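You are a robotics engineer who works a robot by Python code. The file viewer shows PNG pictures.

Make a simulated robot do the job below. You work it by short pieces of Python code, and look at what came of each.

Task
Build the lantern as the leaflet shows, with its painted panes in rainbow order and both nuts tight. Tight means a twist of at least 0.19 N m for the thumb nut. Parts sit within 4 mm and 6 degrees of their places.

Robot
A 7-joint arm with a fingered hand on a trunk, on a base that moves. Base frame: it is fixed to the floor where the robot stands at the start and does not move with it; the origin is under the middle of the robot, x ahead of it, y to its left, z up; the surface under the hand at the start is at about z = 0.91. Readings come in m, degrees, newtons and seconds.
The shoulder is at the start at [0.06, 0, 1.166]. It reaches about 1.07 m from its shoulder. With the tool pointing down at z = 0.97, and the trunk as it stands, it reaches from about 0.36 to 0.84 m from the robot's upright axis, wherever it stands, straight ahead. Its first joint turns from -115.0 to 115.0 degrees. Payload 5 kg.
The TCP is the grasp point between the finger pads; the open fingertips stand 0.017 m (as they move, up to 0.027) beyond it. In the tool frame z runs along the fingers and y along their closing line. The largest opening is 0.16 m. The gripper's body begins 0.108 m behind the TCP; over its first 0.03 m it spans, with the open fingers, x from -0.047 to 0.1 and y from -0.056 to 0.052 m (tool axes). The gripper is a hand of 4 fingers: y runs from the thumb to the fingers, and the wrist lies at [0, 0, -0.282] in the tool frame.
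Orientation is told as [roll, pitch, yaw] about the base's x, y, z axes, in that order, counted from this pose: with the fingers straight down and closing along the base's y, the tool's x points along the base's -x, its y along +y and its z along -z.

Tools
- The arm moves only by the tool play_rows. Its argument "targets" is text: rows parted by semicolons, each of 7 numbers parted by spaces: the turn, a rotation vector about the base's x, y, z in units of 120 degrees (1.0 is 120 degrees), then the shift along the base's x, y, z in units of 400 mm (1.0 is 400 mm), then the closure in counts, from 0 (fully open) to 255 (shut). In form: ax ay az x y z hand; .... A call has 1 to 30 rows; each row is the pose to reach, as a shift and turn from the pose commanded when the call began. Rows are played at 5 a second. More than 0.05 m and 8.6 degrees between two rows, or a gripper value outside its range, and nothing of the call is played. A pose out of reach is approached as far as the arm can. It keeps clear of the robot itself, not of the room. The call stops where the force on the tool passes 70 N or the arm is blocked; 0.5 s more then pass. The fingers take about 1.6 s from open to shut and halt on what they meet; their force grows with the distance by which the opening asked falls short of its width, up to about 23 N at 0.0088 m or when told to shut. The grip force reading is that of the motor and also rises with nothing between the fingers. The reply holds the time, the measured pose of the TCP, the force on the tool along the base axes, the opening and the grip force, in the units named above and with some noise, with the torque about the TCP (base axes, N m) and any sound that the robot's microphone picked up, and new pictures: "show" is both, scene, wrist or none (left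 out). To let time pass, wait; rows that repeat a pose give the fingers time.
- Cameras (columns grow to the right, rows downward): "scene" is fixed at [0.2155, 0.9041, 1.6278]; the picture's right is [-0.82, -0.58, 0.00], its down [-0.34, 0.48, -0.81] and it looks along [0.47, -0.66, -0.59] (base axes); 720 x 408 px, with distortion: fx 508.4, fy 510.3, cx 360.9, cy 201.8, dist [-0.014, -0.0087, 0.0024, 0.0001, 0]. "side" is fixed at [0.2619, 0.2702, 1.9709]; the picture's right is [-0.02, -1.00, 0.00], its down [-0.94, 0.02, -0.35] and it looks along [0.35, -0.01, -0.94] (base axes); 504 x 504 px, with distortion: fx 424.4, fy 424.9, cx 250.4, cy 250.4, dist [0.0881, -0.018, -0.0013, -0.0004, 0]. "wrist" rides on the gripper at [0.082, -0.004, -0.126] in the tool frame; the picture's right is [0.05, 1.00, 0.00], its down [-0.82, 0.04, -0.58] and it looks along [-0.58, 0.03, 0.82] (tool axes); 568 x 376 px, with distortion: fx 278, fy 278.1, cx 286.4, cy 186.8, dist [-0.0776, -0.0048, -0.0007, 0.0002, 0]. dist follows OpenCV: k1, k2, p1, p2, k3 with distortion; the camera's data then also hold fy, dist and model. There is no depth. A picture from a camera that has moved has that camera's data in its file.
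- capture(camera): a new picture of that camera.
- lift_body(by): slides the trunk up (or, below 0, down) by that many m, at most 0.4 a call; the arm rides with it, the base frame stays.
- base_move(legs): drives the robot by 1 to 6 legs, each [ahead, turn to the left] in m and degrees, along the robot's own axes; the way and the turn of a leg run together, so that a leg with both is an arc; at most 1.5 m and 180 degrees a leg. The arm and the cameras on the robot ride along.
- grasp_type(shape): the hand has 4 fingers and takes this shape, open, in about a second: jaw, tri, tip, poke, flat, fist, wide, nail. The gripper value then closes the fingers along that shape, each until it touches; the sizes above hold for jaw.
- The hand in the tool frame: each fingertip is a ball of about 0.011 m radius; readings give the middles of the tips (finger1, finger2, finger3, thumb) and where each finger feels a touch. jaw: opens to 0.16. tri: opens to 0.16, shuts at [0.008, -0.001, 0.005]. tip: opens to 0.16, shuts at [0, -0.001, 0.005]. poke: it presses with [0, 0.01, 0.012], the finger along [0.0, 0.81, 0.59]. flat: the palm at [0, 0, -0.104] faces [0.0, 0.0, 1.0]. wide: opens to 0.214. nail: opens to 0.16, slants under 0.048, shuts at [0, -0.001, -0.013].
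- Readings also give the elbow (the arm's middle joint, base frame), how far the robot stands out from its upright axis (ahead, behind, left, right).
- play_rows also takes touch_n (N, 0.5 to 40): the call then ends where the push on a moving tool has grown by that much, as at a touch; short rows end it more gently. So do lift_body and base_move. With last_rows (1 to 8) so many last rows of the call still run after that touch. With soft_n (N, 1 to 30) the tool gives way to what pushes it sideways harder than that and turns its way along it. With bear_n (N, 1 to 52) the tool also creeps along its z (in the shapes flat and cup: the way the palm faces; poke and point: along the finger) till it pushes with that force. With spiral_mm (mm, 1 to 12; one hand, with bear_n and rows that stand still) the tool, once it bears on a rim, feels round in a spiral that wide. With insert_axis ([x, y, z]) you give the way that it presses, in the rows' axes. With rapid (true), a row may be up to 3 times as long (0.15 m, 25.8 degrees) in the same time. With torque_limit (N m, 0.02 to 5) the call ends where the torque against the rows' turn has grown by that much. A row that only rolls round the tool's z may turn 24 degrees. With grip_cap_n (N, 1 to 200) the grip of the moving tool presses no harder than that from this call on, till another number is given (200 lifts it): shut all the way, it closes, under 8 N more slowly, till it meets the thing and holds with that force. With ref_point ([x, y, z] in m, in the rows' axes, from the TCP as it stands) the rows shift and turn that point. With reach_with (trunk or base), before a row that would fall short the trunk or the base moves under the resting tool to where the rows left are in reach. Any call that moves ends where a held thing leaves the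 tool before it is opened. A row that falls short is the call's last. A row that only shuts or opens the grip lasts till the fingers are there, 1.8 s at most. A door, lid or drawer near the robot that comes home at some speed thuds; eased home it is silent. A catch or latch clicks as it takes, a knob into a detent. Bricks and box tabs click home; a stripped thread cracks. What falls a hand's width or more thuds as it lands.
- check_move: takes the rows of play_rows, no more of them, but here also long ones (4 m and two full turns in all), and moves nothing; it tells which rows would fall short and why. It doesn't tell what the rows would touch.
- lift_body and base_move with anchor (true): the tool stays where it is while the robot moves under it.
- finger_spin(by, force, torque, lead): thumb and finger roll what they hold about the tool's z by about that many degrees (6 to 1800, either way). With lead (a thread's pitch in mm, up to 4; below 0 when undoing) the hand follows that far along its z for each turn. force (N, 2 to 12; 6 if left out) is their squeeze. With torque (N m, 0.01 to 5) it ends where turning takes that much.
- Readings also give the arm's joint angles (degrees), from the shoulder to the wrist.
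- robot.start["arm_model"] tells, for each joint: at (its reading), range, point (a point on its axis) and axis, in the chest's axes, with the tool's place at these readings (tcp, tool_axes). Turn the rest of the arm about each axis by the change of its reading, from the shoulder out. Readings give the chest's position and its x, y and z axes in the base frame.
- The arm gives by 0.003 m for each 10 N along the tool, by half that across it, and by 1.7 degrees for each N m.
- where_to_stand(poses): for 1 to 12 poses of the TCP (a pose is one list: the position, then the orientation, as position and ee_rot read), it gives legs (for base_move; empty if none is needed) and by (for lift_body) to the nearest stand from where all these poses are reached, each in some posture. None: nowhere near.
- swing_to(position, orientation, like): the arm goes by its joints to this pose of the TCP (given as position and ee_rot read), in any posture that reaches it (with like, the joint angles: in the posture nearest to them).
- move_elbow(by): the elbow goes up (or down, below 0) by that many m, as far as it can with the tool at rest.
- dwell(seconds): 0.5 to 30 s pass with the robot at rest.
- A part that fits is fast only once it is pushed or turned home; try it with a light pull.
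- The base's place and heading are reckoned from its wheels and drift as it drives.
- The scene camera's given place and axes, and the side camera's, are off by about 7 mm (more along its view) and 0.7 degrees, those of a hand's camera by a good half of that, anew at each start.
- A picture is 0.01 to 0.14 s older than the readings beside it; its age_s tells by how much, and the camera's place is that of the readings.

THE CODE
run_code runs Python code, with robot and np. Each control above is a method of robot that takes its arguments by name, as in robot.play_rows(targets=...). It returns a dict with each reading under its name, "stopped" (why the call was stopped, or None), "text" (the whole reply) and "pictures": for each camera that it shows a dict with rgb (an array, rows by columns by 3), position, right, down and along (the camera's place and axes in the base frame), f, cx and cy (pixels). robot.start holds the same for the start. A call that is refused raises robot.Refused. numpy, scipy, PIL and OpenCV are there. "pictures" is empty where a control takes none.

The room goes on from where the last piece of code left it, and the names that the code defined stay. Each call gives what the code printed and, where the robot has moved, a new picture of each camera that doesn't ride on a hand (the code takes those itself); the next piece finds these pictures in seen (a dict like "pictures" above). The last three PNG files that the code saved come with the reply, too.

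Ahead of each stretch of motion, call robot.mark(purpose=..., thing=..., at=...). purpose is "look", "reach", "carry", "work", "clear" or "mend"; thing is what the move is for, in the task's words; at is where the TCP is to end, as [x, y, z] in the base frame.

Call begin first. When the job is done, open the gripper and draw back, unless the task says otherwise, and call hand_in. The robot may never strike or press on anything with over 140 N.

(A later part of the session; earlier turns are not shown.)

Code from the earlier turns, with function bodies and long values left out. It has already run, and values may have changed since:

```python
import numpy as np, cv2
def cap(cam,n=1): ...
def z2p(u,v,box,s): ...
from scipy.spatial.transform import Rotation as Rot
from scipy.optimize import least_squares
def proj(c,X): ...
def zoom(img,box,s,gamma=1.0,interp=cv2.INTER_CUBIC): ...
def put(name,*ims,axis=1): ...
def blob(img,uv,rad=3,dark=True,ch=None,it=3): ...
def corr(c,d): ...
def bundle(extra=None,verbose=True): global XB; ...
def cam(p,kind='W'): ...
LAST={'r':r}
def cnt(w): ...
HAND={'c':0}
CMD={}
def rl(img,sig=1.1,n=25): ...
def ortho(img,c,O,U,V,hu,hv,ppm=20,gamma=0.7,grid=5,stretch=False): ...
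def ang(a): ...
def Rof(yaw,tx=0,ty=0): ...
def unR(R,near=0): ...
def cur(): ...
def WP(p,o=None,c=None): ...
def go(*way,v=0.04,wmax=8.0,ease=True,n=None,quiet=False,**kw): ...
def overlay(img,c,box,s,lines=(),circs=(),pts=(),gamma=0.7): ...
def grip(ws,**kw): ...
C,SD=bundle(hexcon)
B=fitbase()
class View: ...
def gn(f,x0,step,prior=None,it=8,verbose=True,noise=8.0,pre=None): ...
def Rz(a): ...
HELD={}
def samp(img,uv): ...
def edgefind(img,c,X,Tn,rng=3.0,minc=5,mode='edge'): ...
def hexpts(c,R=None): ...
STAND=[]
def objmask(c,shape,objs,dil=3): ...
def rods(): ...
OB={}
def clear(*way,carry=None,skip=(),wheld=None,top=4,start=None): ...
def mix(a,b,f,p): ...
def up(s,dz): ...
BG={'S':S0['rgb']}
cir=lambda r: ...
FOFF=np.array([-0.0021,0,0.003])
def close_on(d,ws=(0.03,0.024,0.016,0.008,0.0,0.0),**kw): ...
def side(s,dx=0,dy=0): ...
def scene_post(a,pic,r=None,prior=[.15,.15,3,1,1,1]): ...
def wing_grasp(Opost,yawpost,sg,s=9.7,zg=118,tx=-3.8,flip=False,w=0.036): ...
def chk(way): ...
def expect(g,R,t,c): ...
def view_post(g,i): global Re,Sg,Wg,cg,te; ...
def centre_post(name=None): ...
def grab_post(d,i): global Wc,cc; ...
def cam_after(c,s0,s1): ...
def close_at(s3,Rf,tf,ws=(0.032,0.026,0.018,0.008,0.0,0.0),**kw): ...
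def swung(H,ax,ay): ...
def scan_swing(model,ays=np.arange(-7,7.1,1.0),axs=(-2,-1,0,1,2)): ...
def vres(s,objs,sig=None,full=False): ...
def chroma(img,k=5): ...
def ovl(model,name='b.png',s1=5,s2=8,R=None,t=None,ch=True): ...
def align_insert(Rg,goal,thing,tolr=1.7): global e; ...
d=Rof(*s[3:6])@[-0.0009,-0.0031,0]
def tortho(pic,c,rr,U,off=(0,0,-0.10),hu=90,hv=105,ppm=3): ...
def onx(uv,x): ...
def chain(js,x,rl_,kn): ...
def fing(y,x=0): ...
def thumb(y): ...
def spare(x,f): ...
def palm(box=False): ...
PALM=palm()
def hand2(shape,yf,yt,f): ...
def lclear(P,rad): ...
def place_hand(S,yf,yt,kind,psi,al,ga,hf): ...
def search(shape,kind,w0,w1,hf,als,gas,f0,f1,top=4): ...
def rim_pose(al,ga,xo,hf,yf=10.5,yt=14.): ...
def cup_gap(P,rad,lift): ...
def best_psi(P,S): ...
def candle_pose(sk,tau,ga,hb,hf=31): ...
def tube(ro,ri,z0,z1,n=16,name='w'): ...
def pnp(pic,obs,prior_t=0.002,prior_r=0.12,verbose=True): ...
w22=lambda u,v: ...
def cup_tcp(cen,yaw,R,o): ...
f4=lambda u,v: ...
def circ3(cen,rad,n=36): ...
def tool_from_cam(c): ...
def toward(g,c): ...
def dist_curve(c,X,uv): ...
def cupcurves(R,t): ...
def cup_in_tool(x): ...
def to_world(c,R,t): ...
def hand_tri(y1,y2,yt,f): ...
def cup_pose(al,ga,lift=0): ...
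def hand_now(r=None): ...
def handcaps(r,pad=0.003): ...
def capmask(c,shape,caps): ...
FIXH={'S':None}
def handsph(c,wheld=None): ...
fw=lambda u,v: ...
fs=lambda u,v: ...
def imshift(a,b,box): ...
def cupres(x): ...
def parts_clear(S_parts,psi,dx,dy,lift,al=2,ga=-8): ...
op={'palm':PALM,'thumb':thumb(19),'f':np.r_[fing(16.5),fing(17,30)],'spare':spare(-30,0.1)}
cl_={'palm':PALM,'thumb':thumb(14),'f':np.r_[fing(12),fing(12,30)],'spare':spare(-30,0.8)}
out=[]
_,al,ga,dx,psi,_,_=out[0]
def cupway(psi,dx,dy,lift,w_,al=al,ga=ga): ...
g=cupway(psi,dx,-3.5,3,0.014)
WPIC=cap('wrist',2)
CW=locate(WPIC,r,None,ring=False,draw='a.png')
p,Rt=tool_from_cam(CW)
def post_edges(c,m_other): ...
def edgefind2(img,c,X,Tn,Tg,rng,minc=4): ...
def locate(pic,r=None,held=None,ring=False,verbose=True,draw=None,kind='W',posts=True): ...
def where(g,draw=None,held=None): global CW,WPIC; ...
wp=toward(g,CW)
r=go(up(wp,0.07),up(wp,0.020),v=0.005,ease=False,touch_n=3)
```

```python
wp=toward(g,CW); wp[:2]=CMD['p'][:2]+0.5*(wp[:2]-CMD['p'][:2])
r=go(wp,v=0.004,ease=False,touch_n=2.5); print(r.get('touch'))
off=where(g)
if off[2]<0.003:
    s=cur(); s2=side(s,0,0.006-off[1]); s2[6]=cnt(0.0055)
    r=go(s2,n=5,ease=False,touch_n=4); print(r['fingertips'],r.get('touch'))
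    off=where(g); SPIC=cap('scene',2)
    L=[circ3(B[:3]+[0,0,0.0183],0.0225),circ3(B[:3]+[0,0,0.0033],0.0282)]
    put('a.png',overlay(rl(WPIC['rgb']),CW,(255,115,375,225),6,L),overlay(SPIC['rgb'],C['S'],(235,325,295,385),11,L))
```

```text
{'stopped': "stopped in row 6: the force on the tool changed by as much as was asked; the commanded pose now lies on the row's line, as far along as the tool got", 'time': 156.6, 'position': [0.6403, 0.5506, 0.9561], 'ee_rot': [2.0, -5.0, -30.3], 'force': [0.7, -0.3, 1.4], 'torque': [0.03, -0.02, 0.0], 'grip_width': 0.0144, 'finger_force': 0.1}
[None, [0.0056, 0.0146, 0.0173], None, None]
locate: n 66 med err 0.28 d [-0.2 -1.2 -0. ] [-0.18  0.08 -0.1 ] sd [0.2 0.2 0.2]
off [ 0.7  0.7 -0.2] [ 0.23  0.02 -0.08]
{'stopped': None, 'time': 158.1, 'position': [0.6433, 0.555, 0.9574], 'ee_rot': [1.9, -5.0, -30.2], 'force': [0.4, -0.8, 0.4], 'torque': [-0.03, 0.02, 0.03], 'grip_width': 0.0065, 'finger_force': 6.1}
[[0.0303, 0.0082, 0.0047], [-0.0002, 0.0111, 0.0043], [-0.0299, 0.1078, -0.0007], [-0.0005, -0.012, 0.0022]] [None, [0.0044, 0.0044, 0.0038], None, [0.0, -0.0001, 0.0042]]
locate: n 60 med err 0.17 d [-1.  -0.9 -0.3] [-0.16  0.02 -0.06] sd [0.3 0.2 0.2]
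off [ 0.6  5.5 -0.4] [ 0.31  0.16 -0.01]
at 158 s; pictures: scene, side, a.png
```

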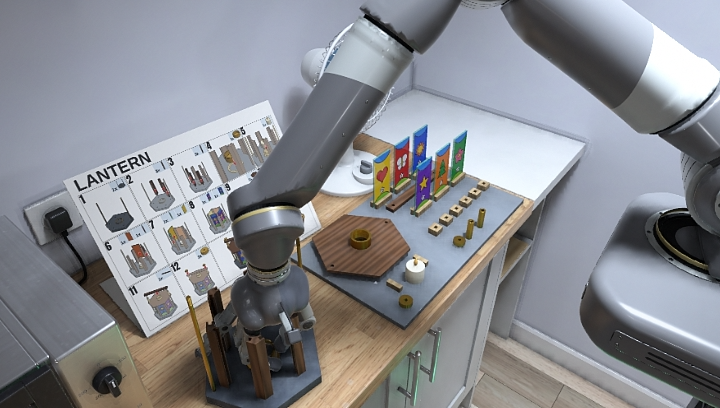

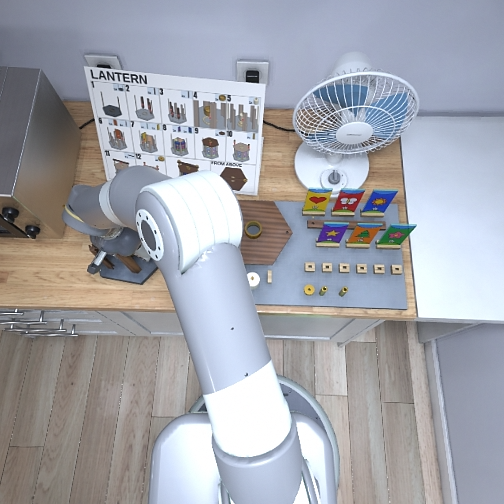

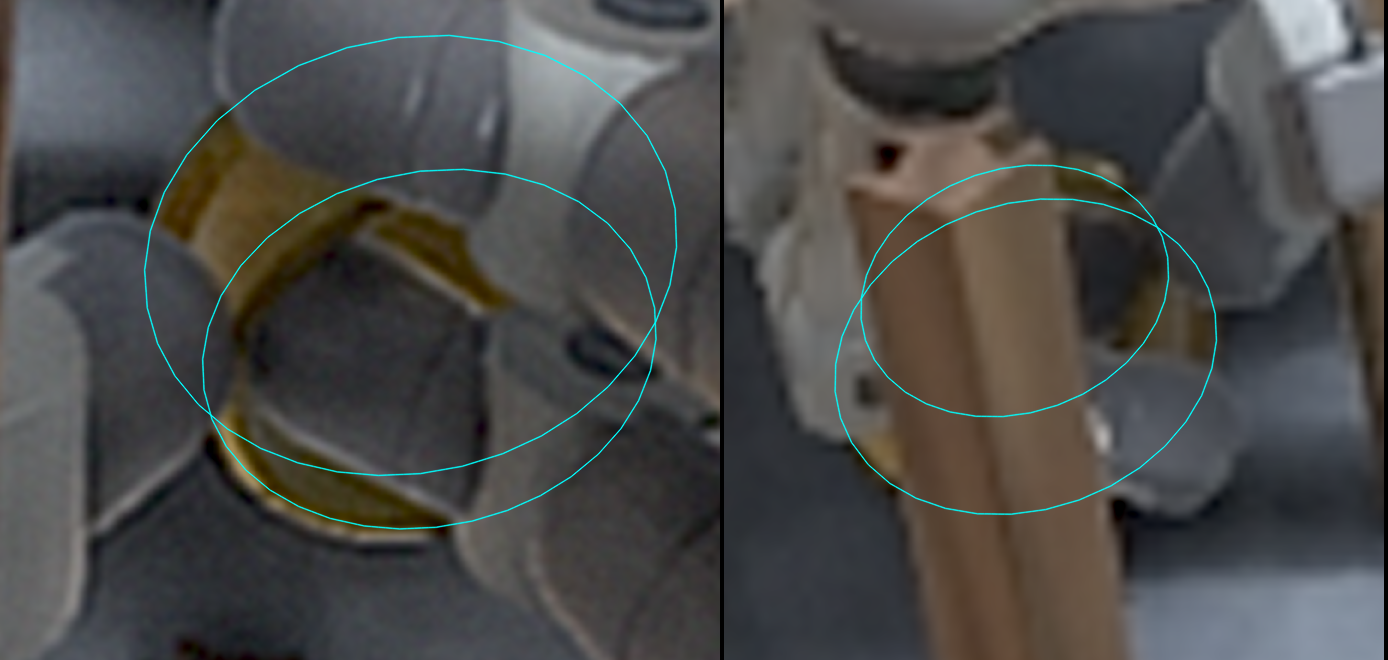

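```python
r=go(WP(CMD['p'],c=cnt(0.013)),n=1,ease=False); print(r['fingertips'],r.get('touch'))
off=where(g); SPIC=cap('scene',2)
put('a.png',overlay(rl(WPIC['rgb']),CW,(255,115,375,225),6,L),overlay(SPIC['rgb'],C['S'],(235,325,295,385),11,L))
```

```text
{'stopped': None, 'time': 159.4, 'position': [0.6429, 0.5555, 0.9574], 'ee_rot': [1.9, -5.0, -30.2], 'force': [-0.6, -0.6, 0.8], 'torque': [0.02, 0.04, 0.02], 'grip_width': 0.0129, 'finger_force': 0.0}
[[0.0298, 0.0157, 0.0061], [-0.0001, 0.0164, 0.0064], [-0.0303, 0.1182, -0.0098], [0.0008, -0.0166, 0.0031]] None
locate: n 60 med err 0.14 d [-1.4 -1.7 -0.4] [-0.11  0.02 -0.07] sd [0.3 0.2 0.2]
off [-0.   5.8 -0.5] [ 0.34  0.11 -0.08]
at 159 s; pictures: scene, side, a.png
```

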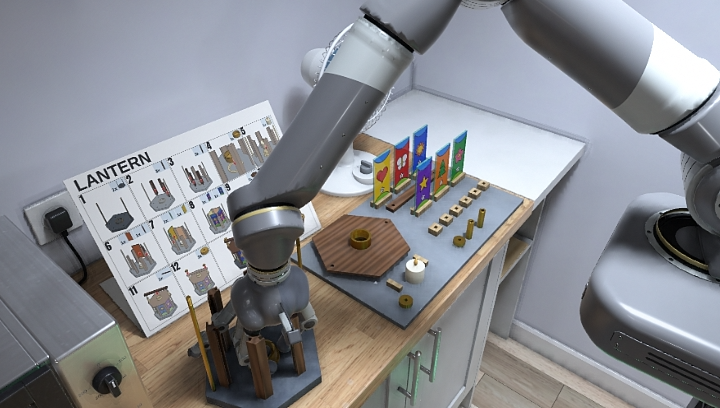

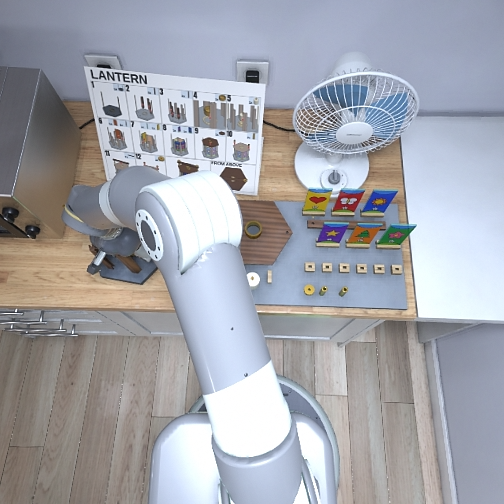

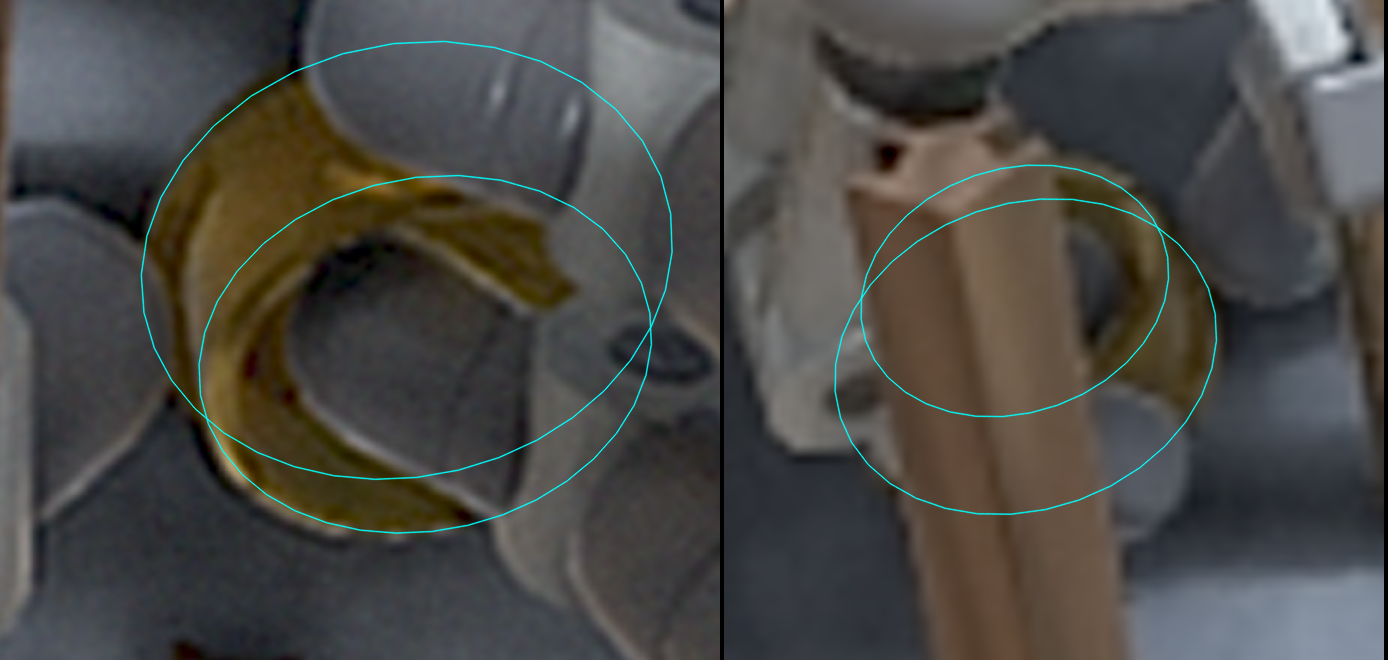

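```python
robot.mark(purpose='clear',thing='cup',at=[float(v) for v in CMD['p']+[0,0,0.15]])
s=cur(); s1=side(s,0,-0.003)
r=go(up(s1,0.015),up(s1,0.13),v=0.005,ease=False,touch_n=4); print(r.get('touch'))
off=where(g); SPIC=cap('scene',2); Ws=rl(WPIC['rgb']); Dp=cap('side',2)
def ringv(im,c,z):
    o=ortho(im,c,B[:3]+[0,0,z],ang(B[3]),ang(B[3]+90),34,34,7,0.7,grid=0); cv2.circle(o,(34*7,34*7),int(22.5*7),(0,255,255),1,cv2.LINE_AA); return o
put('a.png',ringv(Ws,CW,0.0183),ringv(SPIC['rgb'],C['S'],0.0183),ringv(Dp['rgb'],C['D'],0.0183))
```

```text
{'stopped': None, 'time': 165.2, 'position': [0.6411, 0.5529, 1.0865], 'ee_rot': [2.0, -5.0, -30.4], 'force': [0.5, -0.1, 0.3], 'torque': [0.01, 0.05, 0.01], 'grip_width': 0.0128, 'finger_force': 0.0}
None
locate: n 70 med err 0.24 d [-2.6  0.5  0.3] [-0.08  0.02 -0.05] sd [0.4 0.4 0.7]
off [  1.2   3.  129.4] [0.38 0.01 0.02]
at 165 s; pictures: scene, side, a.png
```

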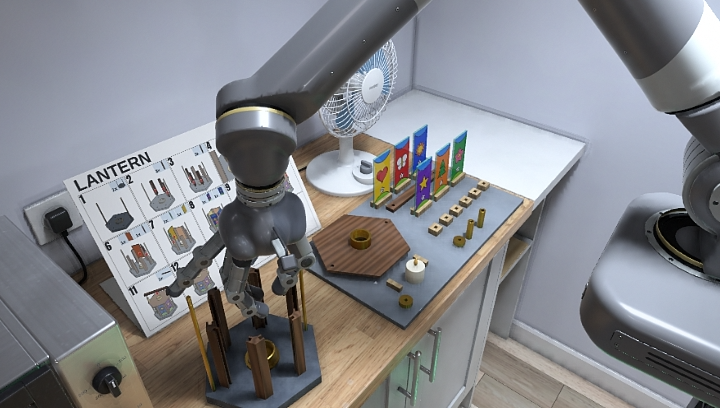

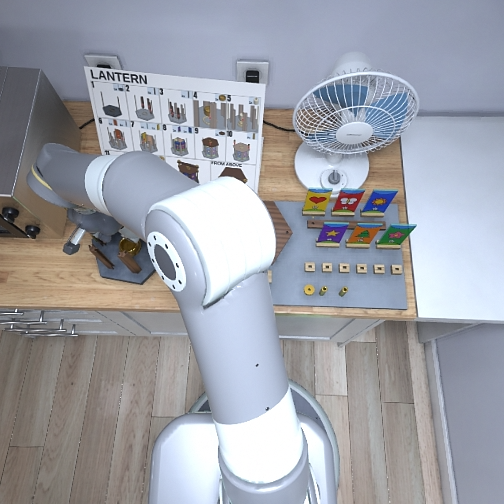

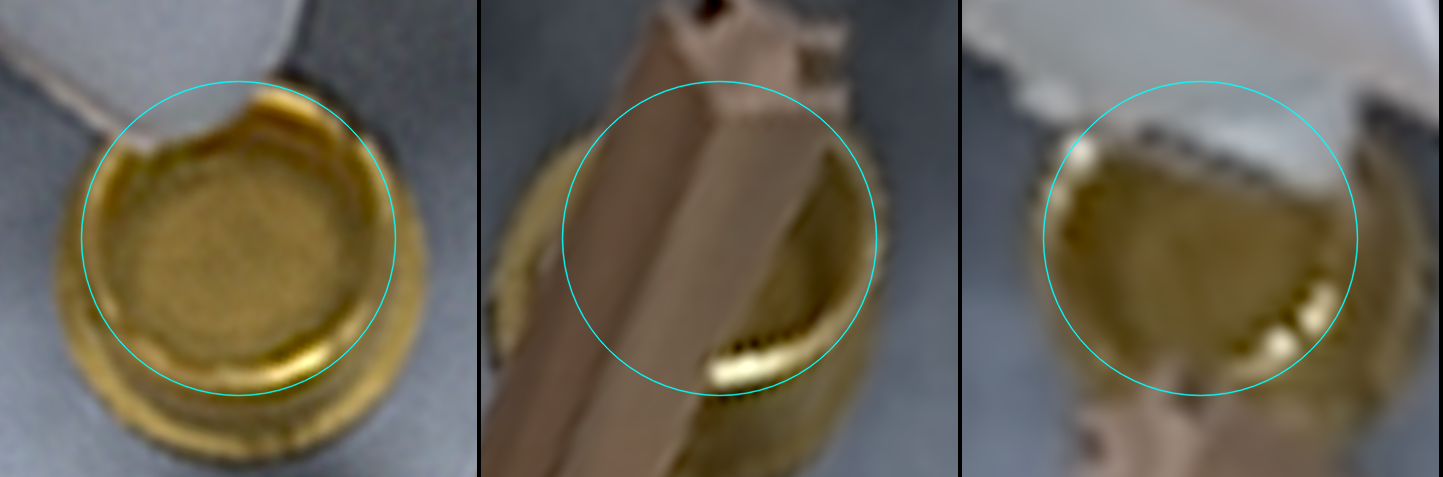

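```python
CANH=34.5
def candle_pose(sk,tau,ga,hb,hf=28):
    y0=(26.9,29.9); R=Rof(0,0,0)@Rot.from_euler('XY',[-sk,ga],degrees=True).as_matrix(); F=R@[0,y0[0],5.5]; T=R@[0,-y0[1],3.7]
    o=np.array([(F[0]+T[0])/2,(F[1]-7.9+T[1]+10.9)/2,F[2]-hf]); Q=Rot.from_euler('x',tau,degrees=True).as_matrix()
    return Q@R,Q@o-[0,0,hb],y0
for sk,tau in((6,10),(6,12),(7,11),(8,10),(4,12)):
    for hb in(9,11):
        R,o,y0=candle_pose(sk,tau,0,hb); parts={'palm':PALM,'thumb':np.r_[thumb(29.9),thumb(34)],'f':np.concatenate([fing(y,x) for y in(24,31.5) for x in(-30,0,30)])}; Tb=thumb(29.9)
        print(sk,tau,hb,{k:round(float(lclear(S[:,:3]@R.T-o,S[:,3]).min()),1) for k,S in parts.items()},'thumb-cup',round(float(cup_gap(Tb[:,:3]@R.T-o,Tb[:,3],0)),1))
CAN=np.r_[XB['candle'][:2],0.920]
def canway(cen,yaw,sk,tau,hb,w_):
    R,o,_=candle_pose(sk,tau,0,hb); return np.r_[cen-Rz(yaw)@(o*1e-3+R@FOFF),unR(Rz(yaw)@R,yaw),cnt(w_)]
g=canway(CAN,-96,7,0,0,0.052); print(g); s=cur(); gh=up(g,0.085); gh[6]=s[6]
way=[up(s,0.085),mix(s,gh,0.3,[0.59,0.47,1.18]),mix(s,gh,0.8,[0.56,0.31,1.12]),gh]
if clear(*way)>0.003 and chk(way):
    robot.mark(purpose='reach',thing='candle',at=list(map(float,g[:3])))
    r=go(*way,ease='out',v=0.045)
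    r=robot.grasp_type(shape='jaw'); LAST['r']=r; HAND['c']=0; print(r['fingertips'])
    Wk=cap('wrist',2); Sk=cap('scene',3); BG['S']=Sk['rgb']
    put('a.png',zoom(rl(Wk['rgb']),(0,0,568,376),2,0.9))
```

```text
6 10 9 {'palm': 9.7, 'thumb': 8.8, 'f': 0.8} thumb-cup 1.5
6 10 11 {'palm': 11.2, 'thumb': 8.8, 'f': 0.8} thumb-cup 2.9
6 12 9 {'palm': 8.6, 'thumb': 9.2, 'f': 3.9} thumb-cup 1.3
6 12 11 {'palm': 10.0, 'thumb': 9.2, 'f': 3.9} thumb-cup 2.5
7 11 9 {'palm': 8.3, 'thumb': 9.1, 'f': 3.4} thumb-cup 0.6
7 11 11 {'palm': 9.7, 'thumb': 9.1, 'f': 3.4} thumb-cup 1.9
8 10 9 {'palm': 7.9, 'thumb': 9.0, 'f': 2.9} thumb-cup 0.0
8 10 11 {'palm': 9.3, 'thumb': 9.0, 'f': 2.9} thumb-cup 1.3
4 12 9 {'palm': 10.4, 'thumb': 9.0, 'f': 1.6} thumb-cup 2.8
4 12 11 {'palm': 11.9, 'thumb': 9.0, 'f': 1.6} thumb-cup 4.2
[  0.554    0.2573   0.9532 -96.      -7.       0.     172.    ]
clear: hand-rod0 17mm @0.00 [-15.0, -57.0, -38.0]; hand-post0 21mm @0.00 [-2.0, -20.0, 7.0]; hand-post300 27mm @0.00 [-2.0, -20.0, 7.0]; hand-post240 27mm @0.00 [28.0, 17.0, 8.0]
every row is in reach
{'stopped': None, 'time': 168.7, 'position': [0.5537, 0.2589, 1.0397], 'ee_rot': [6.8, -0.2, -96.0], 'force': [-0.9, 0.7, -0.4], 'torque': [0.01, 0.0, -0.02], 'grip_width': 0.0128, 'finger_force': 0.1}
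[[0.0299, 0.0843, 0.0085], [0.0, 0.0846, 0.0081], [-0.0296, 0.0918, 0.006], [0.0001, -0.0889, 0.0065]]
at 170 s; pictures: scene, side, a.png
```

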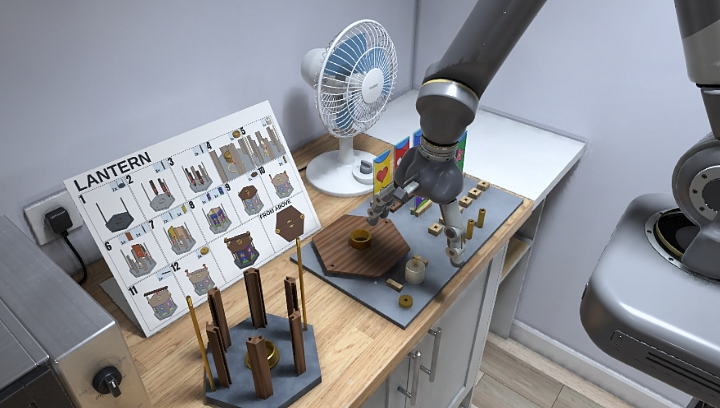

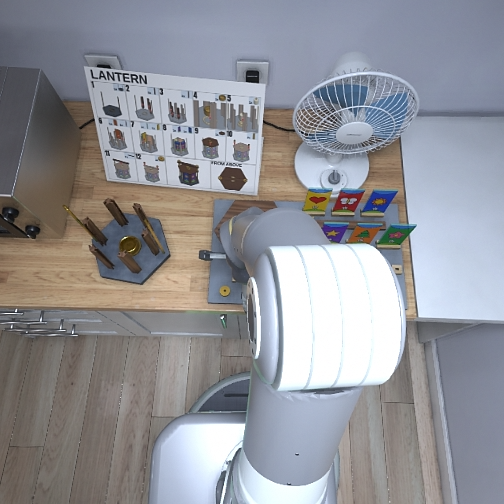

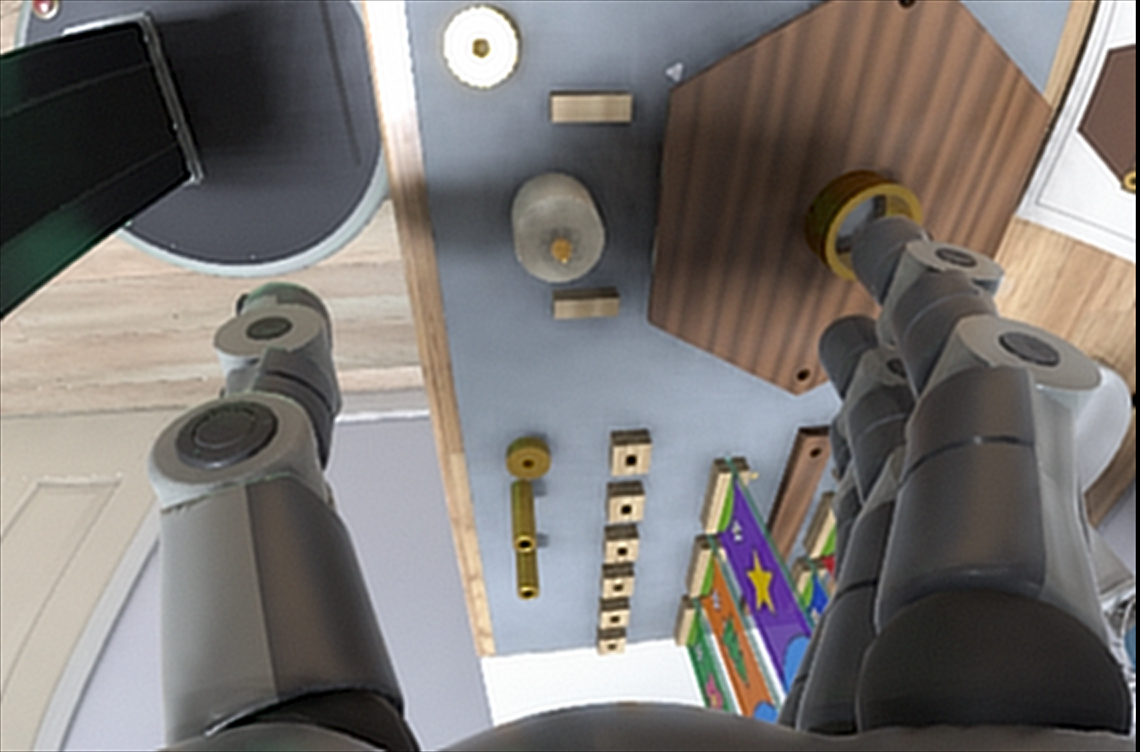

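```python
w2=lambda u,v:np.array(z2p(u,v,(0,0),2)); im=Wk['rgb']
ck=pnp(Wk,{'nutA':blob(im,w2(481,47),6),'nutB':blob(im,w2(528,463),3),'roofhR':blob(im,w2(803,375),4.5),'barhL':blob(im,w2(816,452),4),'hold0':blob(im,w2(631,460),4.5),'spA':blob(im,w2(525,544),3),'spB':blob(im,w2(528,593),2.6)})
def cview(im,c,cen,rad,hu=28,ppm=8,g=0.8):
    o=ortho(im,c,cen,[1,0,0],[0,1,0],hu,hu,ppm,g); cv2.circle(o,(hu*ppm,hu*ppm),int(round(rad*ppm)),(255,0,255),1,cv2.LINE_AA); return o
Wks=rl(im); A_=cview(Wks,ck,CAN+[0,0,0.0345],18.6); B_=cview(Wks,ck,CAN,18.6)
g=canway(CAN,-96,7,0,0,0.052); wp=toward(g,ck); print(wp-g)
r=go(up(wp,0.045),n=7,ease=False,quiet=True)
r=go(wp,v=0.005,ease=False,touch_n=3); print(r['fingertips'],r.get('touch'))
Wg=cap('wrist',2); c0=cam(Wg); im=Wg['rgb']; cg=pnp(Wg,{k:blob(im,proj(c0,XB[k]),rad) for k,rad in(('nutA',9),('nutB',4),('hold0',6))},0.0015)
p,Rt=tool_from_cam(cg); print('off',(p-g[:3])*1e3)
put('a.png',A_,B_,cview(rl(im),cg,CAN+[0,0,0.0345],18.6))
put('b.png',zoom(rl(im),(170,60,430,250),4,0.8))
```

```text
pnp [ 1.1 -0.6 -0.5] [0.05 0.03 0.06] err 0.36
[-0.0007 -0.0015 -0.0022 -0.      0.      0.      0.    ]
{'stopped': None, 'time': 173.9, 'position': [0.5534, 0.2568, 0.9521], 'ee_rot': [6.8, -0.3, -95.9], 'force': [-0.1, -0.2, -0.7], 'torque': [-0.02, -0.03, 0.02], 'grip_width': 0.0526, 'finger_force': 0.0}
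[[0.0302, 0.0358, 0.0067], [0.0003, 0.0368, 0.0061], [-0.0299, 0.036, 0.0055], [-0.0003, -0.0386, 0.0047]] None
pnp [ 2.2 -0.5  0.3] [ 0.01  0.05 -0.01] err 0.09
off [-0.1251 -0.111  -0.3675]
at 174 s; pictures: scene, side, a.png, b.png
```

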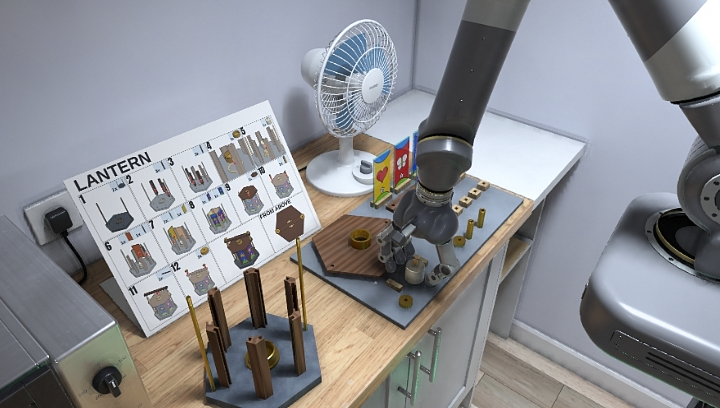

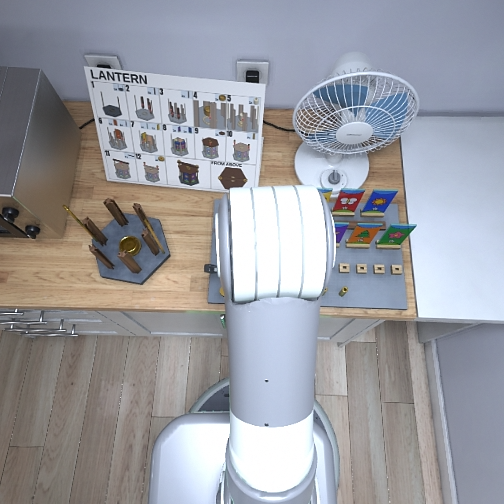

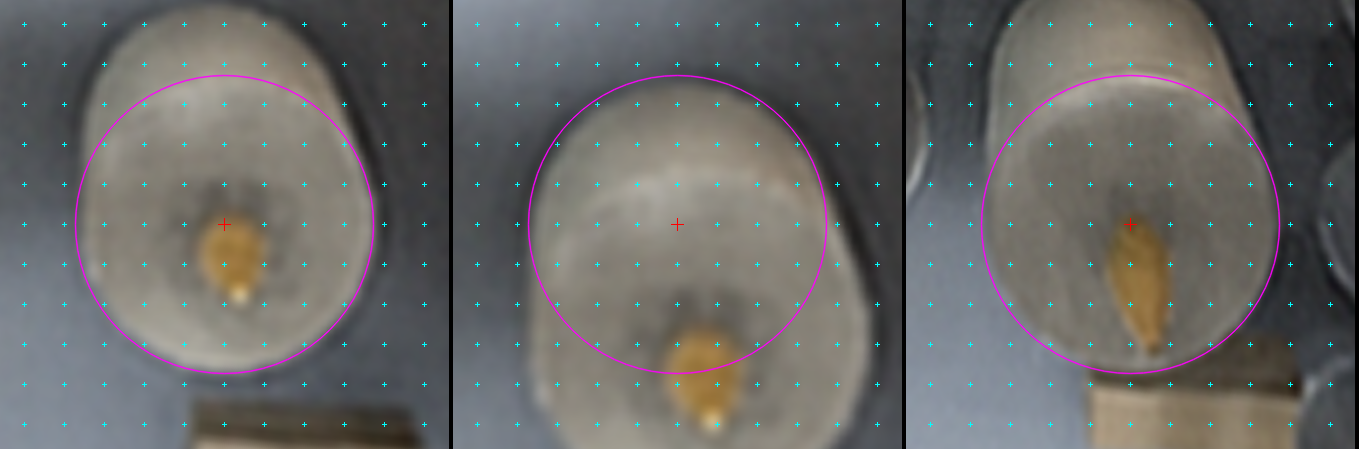

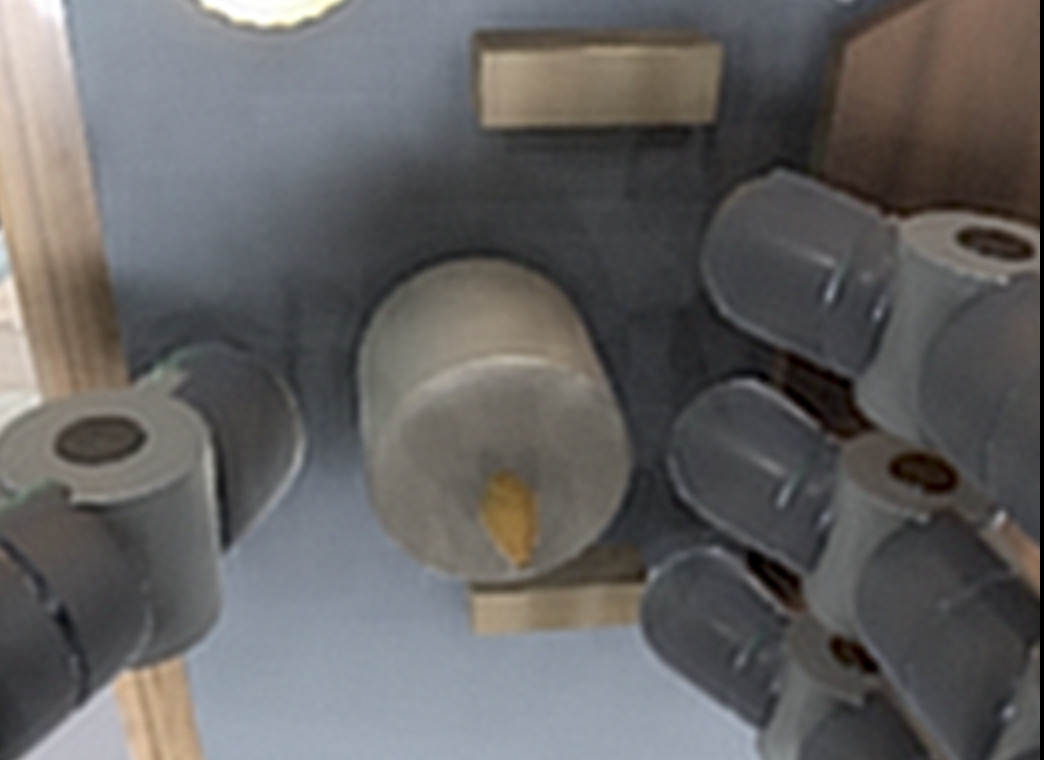

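```python
import inspect
names=['go','play','grip','close_on','close_at','release','toward','where','canway','candle_pose','cur','WP','up','side','mix','cnt','chk','clear','heldat','held_spheres','tcp_goal']
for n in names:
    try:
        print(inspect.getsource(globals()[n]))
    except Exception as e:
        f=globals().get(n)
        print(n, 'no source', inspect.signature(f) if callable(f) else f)
print(cur()); print(g); print(CAN); print(HAND); print(list(OB.keys()))
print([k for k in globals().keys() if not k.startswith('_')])
```

```text
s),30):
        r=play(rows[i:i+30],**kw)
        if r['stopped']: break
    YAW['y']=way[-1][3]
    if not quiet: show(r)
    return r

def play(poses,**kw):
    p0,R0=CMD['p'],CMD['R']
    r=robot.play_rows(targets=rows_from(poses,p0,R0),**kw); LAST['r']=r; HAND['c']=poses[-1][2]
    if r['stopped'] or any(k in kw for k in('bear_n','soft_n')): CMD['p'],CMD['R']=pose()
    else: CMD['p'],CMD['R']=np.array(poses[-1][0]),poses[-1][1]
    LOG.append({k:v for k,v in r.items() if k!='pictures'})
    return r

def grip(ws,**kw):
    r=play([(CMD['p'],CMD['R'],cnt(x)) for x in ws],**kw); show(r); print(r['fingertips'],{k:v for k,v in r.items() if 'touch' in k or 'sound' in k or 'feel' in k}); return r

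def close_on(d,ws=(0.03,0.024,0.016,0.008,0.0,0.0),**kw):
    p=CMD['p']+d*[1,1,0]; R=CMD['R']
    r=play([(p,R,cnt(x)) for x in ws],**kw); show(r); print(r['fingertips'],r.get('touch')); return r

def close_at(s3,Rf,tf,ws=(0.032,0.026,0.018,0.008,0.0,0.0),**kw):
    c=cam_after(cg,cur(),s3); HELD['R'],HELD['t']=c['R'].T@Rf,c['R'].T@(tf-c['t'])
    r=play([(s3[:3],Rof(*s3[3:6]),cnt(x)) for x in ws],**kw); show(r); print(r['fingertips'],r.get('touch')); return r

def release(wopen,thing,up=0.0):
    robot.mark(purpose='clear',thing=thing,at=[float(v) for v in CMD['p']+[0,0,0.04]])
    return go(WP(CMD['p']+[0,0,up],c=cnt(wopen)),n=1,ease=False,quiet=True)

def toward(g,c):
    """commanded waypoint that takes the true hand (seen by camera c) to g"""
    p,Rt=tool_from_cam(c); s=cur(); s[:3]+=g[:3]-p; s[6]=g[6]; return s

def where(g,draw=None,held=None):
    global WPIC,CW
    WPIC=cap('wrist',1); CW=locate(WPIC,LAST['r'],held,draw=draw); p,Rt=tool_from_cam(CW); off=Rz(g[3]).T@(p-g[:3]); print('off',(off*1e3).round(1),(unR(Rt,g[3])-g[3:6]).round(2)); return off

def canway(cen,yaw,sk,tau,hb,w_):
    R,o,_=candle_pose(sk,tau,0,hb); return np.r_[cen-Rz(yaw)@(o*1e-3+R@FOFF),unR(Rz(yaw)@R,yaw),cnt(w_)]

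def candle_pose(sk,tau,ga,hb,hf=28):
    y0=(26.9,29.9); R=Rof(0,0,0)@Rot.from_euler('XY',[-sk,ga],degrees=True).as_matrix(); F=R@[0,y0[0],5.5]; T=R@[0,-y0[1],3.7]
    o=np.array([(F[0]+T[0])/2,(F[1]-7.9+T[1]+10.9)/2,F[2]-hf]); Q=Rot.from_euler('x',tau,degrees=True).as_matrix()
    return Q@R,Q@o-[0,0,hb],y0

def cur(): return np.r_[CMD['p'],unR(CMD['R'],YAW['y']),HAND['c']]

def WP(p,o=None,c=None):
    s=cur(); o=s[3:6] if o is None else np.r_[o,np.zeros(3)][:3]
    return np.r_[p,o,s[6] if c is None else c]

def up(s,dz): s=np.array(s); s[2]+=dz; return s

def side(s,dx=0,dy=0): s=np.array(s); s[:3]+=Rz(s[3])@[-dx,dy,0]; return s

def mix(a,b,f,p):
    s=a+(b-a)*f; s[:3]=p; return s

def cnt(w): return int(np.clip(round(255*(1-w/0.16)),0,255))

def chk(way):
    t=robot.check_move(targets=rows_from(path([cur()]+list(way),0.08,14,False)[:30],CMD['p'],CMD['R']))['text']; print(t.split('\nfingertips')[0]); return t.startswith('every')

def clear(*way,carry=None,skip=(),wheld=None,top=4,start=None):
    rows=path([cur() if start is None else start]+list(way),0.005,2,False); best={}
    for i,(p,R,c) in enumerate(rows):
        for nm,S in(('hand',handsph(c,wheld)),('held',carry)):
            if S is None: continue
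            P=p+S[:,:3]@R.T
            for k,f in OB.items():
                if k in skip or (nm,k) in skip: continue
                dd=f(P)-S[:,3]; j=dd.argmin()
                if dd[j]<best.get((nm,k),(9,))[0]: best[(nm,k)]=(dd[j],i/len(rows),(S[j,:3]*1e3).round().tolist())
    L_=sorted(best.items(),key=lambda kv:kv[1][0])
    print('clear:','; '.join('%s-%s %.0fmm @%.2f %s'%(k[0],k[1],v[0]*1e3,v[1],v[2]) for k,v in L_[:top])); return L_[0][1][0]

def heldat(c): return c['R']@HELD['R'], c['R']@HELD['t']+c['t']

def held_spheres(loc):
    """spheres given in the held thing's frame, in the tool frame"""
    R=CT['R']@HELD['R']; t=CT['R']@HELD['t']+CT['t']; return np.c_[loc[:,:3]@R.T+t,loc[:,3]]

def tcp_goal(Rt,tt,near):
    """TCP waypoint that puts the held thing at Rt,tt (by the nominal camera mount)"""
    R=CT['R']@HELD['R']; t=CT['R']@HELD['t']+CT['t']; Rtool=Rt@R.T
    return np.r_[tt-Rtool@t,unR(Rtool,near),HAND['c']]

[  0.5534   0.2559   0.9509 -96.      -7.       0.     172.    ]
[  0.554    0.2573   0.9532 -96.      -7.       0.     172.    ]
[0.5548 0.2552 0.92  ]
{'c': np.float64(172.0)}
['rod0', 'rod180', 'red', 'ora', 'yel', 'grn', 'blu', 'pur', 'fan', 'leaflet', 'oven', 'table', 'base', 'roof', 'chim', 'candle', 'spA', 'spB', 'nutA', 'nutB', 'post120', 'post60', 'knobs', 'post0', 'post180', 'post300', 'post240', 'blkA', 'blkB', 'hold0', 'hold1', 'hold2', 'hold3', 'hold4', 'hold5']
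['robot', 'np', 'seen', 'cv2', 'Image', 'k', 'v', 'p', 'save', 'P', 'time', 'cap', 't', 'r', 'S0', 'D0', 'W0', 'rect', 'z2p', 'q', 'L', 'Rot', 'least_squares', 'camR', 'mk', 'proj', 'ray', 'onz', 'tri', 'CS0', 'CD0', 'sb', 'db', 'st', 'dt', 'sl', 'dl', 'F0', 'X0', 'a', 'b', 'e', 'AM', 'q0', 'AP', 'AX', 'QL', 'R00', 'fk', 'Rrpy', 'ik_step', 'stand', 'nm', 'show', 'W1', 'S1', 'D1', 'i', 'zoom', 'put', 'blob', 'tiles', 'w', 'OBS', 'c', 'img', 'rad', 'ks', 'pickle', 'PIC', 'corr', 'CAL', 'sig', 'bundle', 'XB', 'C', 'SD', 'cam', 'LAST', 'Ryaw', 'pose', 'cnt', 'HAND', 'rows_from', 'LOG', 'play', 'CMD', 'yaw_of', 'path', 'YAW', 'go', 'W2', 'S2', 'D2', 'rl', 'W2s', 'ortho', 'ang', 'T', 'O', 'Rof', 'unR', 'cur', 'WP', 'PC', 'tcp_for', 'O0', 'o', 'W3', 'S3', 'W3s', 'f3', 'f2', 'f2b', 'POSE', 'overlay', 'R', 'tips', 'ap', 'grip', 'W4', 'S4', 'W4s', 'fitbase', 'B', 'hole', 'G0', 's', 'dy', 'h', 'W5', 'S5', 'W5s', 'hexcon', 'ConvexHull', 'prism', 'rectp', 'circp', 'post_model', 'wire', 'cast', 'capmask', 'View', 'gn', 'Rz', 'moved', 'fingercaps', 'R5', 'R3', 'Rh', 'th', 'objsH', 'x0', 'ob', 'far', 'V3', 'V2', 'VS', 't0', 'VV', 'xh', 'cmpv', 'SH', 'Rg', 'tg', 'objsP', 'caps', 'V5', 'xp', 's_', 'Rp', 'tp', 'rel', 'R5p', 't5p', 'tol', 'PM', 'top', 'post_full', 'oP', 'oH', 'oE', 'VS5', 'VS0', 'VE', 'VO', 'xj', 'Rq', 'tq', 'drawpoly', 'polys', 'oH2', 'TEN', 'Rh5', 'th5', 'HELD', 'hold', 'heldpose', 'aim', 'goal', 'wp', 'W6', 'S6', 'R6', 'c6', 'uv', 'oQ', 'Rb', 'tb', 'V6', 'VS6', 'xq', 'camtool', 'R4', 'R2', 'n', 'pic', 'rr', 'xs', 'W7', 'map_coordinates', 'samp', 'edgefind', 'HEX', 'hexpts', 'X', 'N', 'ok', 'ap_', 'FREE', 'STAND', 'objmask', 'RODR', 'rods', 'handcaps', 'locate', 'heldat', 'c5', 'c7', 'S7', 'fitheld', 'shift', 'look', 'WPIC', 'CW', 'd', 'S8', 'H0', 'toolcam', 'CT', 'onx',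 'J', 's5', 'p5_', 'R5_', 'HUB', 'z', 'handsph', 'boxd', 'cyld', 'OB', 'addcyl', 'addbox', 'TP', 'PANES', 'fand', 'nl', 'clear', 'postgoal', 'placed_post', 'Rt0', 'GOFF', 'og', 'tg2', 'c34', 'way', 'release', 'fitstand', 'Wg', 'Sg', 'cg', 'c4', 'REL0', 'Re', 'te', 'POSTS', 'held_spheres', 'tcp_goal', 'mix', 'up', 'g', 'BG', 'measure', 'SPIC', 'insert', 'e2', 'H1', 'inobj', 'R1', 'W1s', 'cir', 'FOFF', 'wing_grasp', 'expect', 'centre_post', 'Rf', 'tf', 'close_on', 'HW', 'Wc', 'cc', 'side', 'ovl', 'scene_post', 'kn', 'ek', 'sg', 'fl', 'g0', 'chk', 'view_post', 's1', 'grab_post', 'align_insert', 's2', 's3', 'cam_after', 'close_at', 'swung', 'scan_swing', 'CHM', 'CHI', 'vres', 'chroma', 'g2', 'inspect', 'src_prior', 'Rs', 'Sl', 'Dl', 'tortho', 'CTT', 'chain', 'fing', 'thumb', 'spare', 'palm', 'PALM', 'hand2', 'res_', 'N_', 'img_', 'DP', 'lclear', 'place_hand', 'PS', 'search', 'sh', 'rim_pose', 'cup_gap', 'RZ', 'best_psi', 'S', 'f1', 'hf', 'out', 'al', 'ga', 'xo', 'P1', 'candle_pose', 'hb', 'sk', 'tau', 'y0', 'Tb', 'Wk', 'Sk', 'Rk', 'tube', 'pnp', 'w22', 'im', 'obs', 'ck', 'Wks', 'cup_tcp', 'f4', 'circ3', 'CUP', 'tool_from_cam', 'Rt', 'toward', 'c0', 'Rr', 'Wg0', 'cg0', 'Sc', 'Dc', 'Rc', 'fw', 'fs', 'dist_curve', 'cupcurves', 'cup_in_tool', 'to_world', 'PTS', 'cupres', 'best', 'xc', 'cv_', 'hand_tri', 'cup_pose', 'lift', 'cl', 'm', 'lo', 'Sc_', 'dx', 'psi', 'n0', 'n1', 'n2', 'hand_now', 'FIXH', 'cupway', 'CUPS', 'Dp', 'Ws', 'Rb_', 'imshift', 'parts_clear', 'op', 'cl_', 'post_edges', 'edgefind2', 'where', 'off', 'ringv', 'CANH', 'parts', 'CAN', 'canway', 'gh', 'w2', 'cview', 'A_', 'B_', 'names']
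at 174 s; pictures: none, as the robot has not moved
```

```python
robot.mark(purpose='reach',thing='candle',at=[float(v) for v in CMD['p']])
r=grip((0.042,0.036,0.030,0.026,0.026,0.026))
print({k:v for k,v in r.items() if k not in('pictures','text')})
Wc=cap('wrist',2); put('a.png',zoom(Wc['rgb'],(0,0,568,376),2,0.8))
```

```text
{'stopped': None, 'time': 176.6, 'position': [0.5535, 0.2566, 0.9526], 'ee_rot': [6.9, -0.3, -95.9], 'force': [-0.8, -0.4, 1.7], 'torque': [0.01, -0.01, 0.0], 'grip_width': 0.0269, 'finger_force': 7.3}
[[0.0302, 0.0191, 0.0045], [-0.0003, 0.0297, 0.0066], [-0.0304, 0.0185, 0.0055], [0.0003, -0.0251, 0.0029]] {'touch': [None, [0.0002, 0.0215, 0.0066], None, [0.0001, -0.0139, 0.0054]]}
{'stopped': None, 'time': 176.6, 'position': [0.5535, 0.2566, 0.9526], 'ee_rot': [6.9, -0.3, -95.9], 'force': [-0.8, -0.4, 1.7], 'mean force': [0.11, -0.1, 0.4], 'torque': [0.01, -0.01, 0.0], 'grip_width': 0.0269, 'finger_force': 7.3, 'shape': 'jaw', 'fingertips': [[0.0302, 0.0191, 0.0045], [-0.0003, 0.0297, 0.0066], [-0.0304, 0.0185, 0.0055], [0.0003, -0.0251, 0.0029]], 'touch': [None, [0.0002, 0.0215, 0.0066], None, [0.0001, -0.0139, 0.0054]], 'joint angles': [-0.2, 35.1, 3.1, 133.1, -32.1, 6.7, 35.9], 'elbow': [0.4033, 0.2452, 1.6093], "joints allow a turn about the tool's z of": [250.0, -240.0], 'trunk travel left (down, up)': [-0.924, 0.066], 'robot x, y, heading': [0.0871, 0.25, -1.3], 'stands out': [0.538, 0.302, 0.345, 0.345], 'chest position': [0.0858, 0.2488, 1.3163], 'chest axes': [[0.9998, -0.0186, 0.0], [0.0186, 0.9998, -0.0001], [0.0, 0.0001, 1.0]]}
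at 177 s; pictures: scene, side, a.png
```

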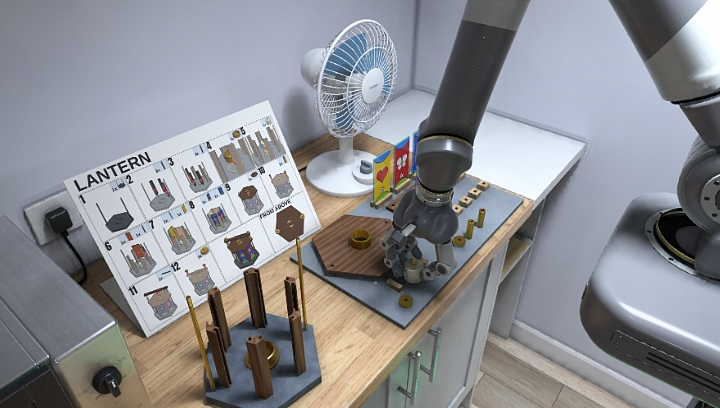

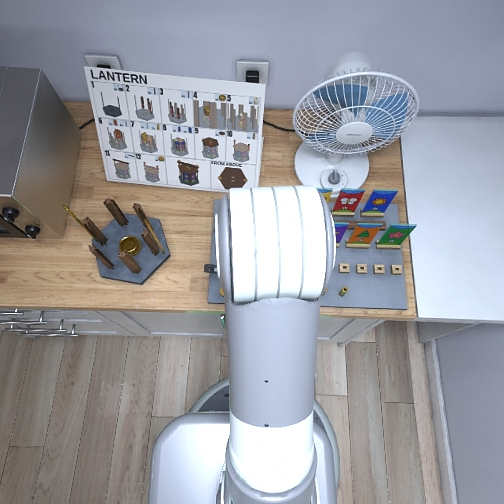

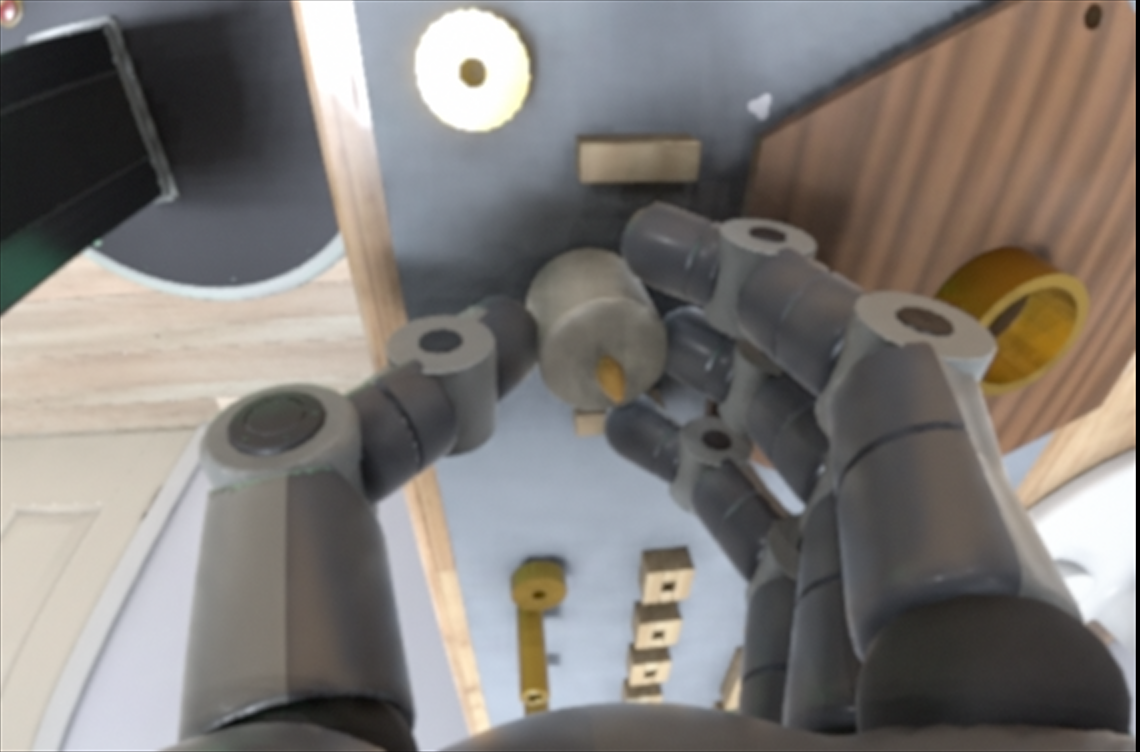

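```python
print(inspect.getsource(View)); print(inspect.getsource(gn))
print(CANH, [ (k) for k in XB.keys()])
cc=cam_after(cg,cur(),cur())
def canl(cen,R=np.eye(3),rad=0.0184,h=0.0345):
    return [circ3([0,0,0],rad)@R.T+cen,circ3([0,0,h],rad)@R.T+cen,np.array([[0,0,h],[0,0,h+0.02]])@R.T+cen]
d=Rz(-96)@np.array([0,0.0038,0])
print(d)
put('a.png',overlay(rl(Wg['rgb']),cg,(240,100,360,220),6,canl(CAN)),overlay(rl(Wc['rgb']),cg,(240,100,360,220),6,canl(CAN)))
```

```text
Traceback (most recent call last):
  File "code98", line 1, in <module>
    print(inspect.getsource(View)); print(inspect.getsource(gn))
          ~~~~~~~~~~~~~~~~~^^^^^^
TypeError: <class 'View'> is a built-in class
at 177 s; pictures: none, as the robot has not moved
```

```python
print(CANH, [ (k) for k in XB.keys()])
def canl(cen,R=np.eye(3),rad=0.0184,h=0.0345):
    return [circ3([0,0,0],rad)@R.T+cen,circ3([0,0,h],rad)@R.T+cen,np.array([[0,0,h],[0,0,h+0.02]])@R.T+cen]
put('a.png',overlay(rl(Wg['rgb']),cg,(240,100,360,220),6,canl(CAN)),overlay(rl(Wc['rgb']),cg,(240,100,360,220),6,canl(CAN)))
```

```text
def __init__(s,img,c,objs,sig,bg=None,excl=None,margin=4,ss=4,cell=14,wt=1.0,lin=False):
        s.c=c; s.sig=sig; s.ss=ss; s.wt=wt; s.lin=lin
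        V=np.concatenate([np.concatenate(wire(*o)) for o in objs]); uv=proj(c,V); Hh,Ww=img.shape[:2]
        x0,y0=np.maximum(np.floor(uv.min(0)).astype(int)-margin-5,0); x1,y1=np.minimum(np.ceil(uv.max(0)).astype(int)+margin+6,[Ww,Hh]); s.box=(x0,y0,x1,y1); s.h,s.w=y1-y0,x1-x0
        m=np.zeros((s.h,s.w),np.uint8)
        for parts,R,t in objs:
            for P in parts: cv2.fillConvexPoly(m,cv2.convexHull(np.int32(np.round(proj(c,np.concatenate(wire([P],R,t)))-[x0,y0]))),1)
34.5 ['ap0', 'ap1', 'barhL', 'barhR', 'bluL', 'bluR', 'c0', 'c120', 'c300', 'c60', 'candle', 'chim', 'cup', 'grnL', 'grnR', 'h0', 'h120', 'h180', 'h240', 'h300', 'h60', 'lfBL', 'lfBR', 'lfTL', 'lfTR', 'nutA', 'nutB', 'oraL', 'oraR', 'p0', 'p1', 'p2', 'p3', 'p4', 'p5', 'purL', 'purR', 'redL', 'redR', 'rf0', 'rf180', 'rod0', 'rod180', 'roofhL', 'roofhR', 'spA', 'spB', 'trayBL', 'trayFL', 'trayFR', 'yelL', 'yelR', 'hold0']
at 177 s; pictures: a.png
```

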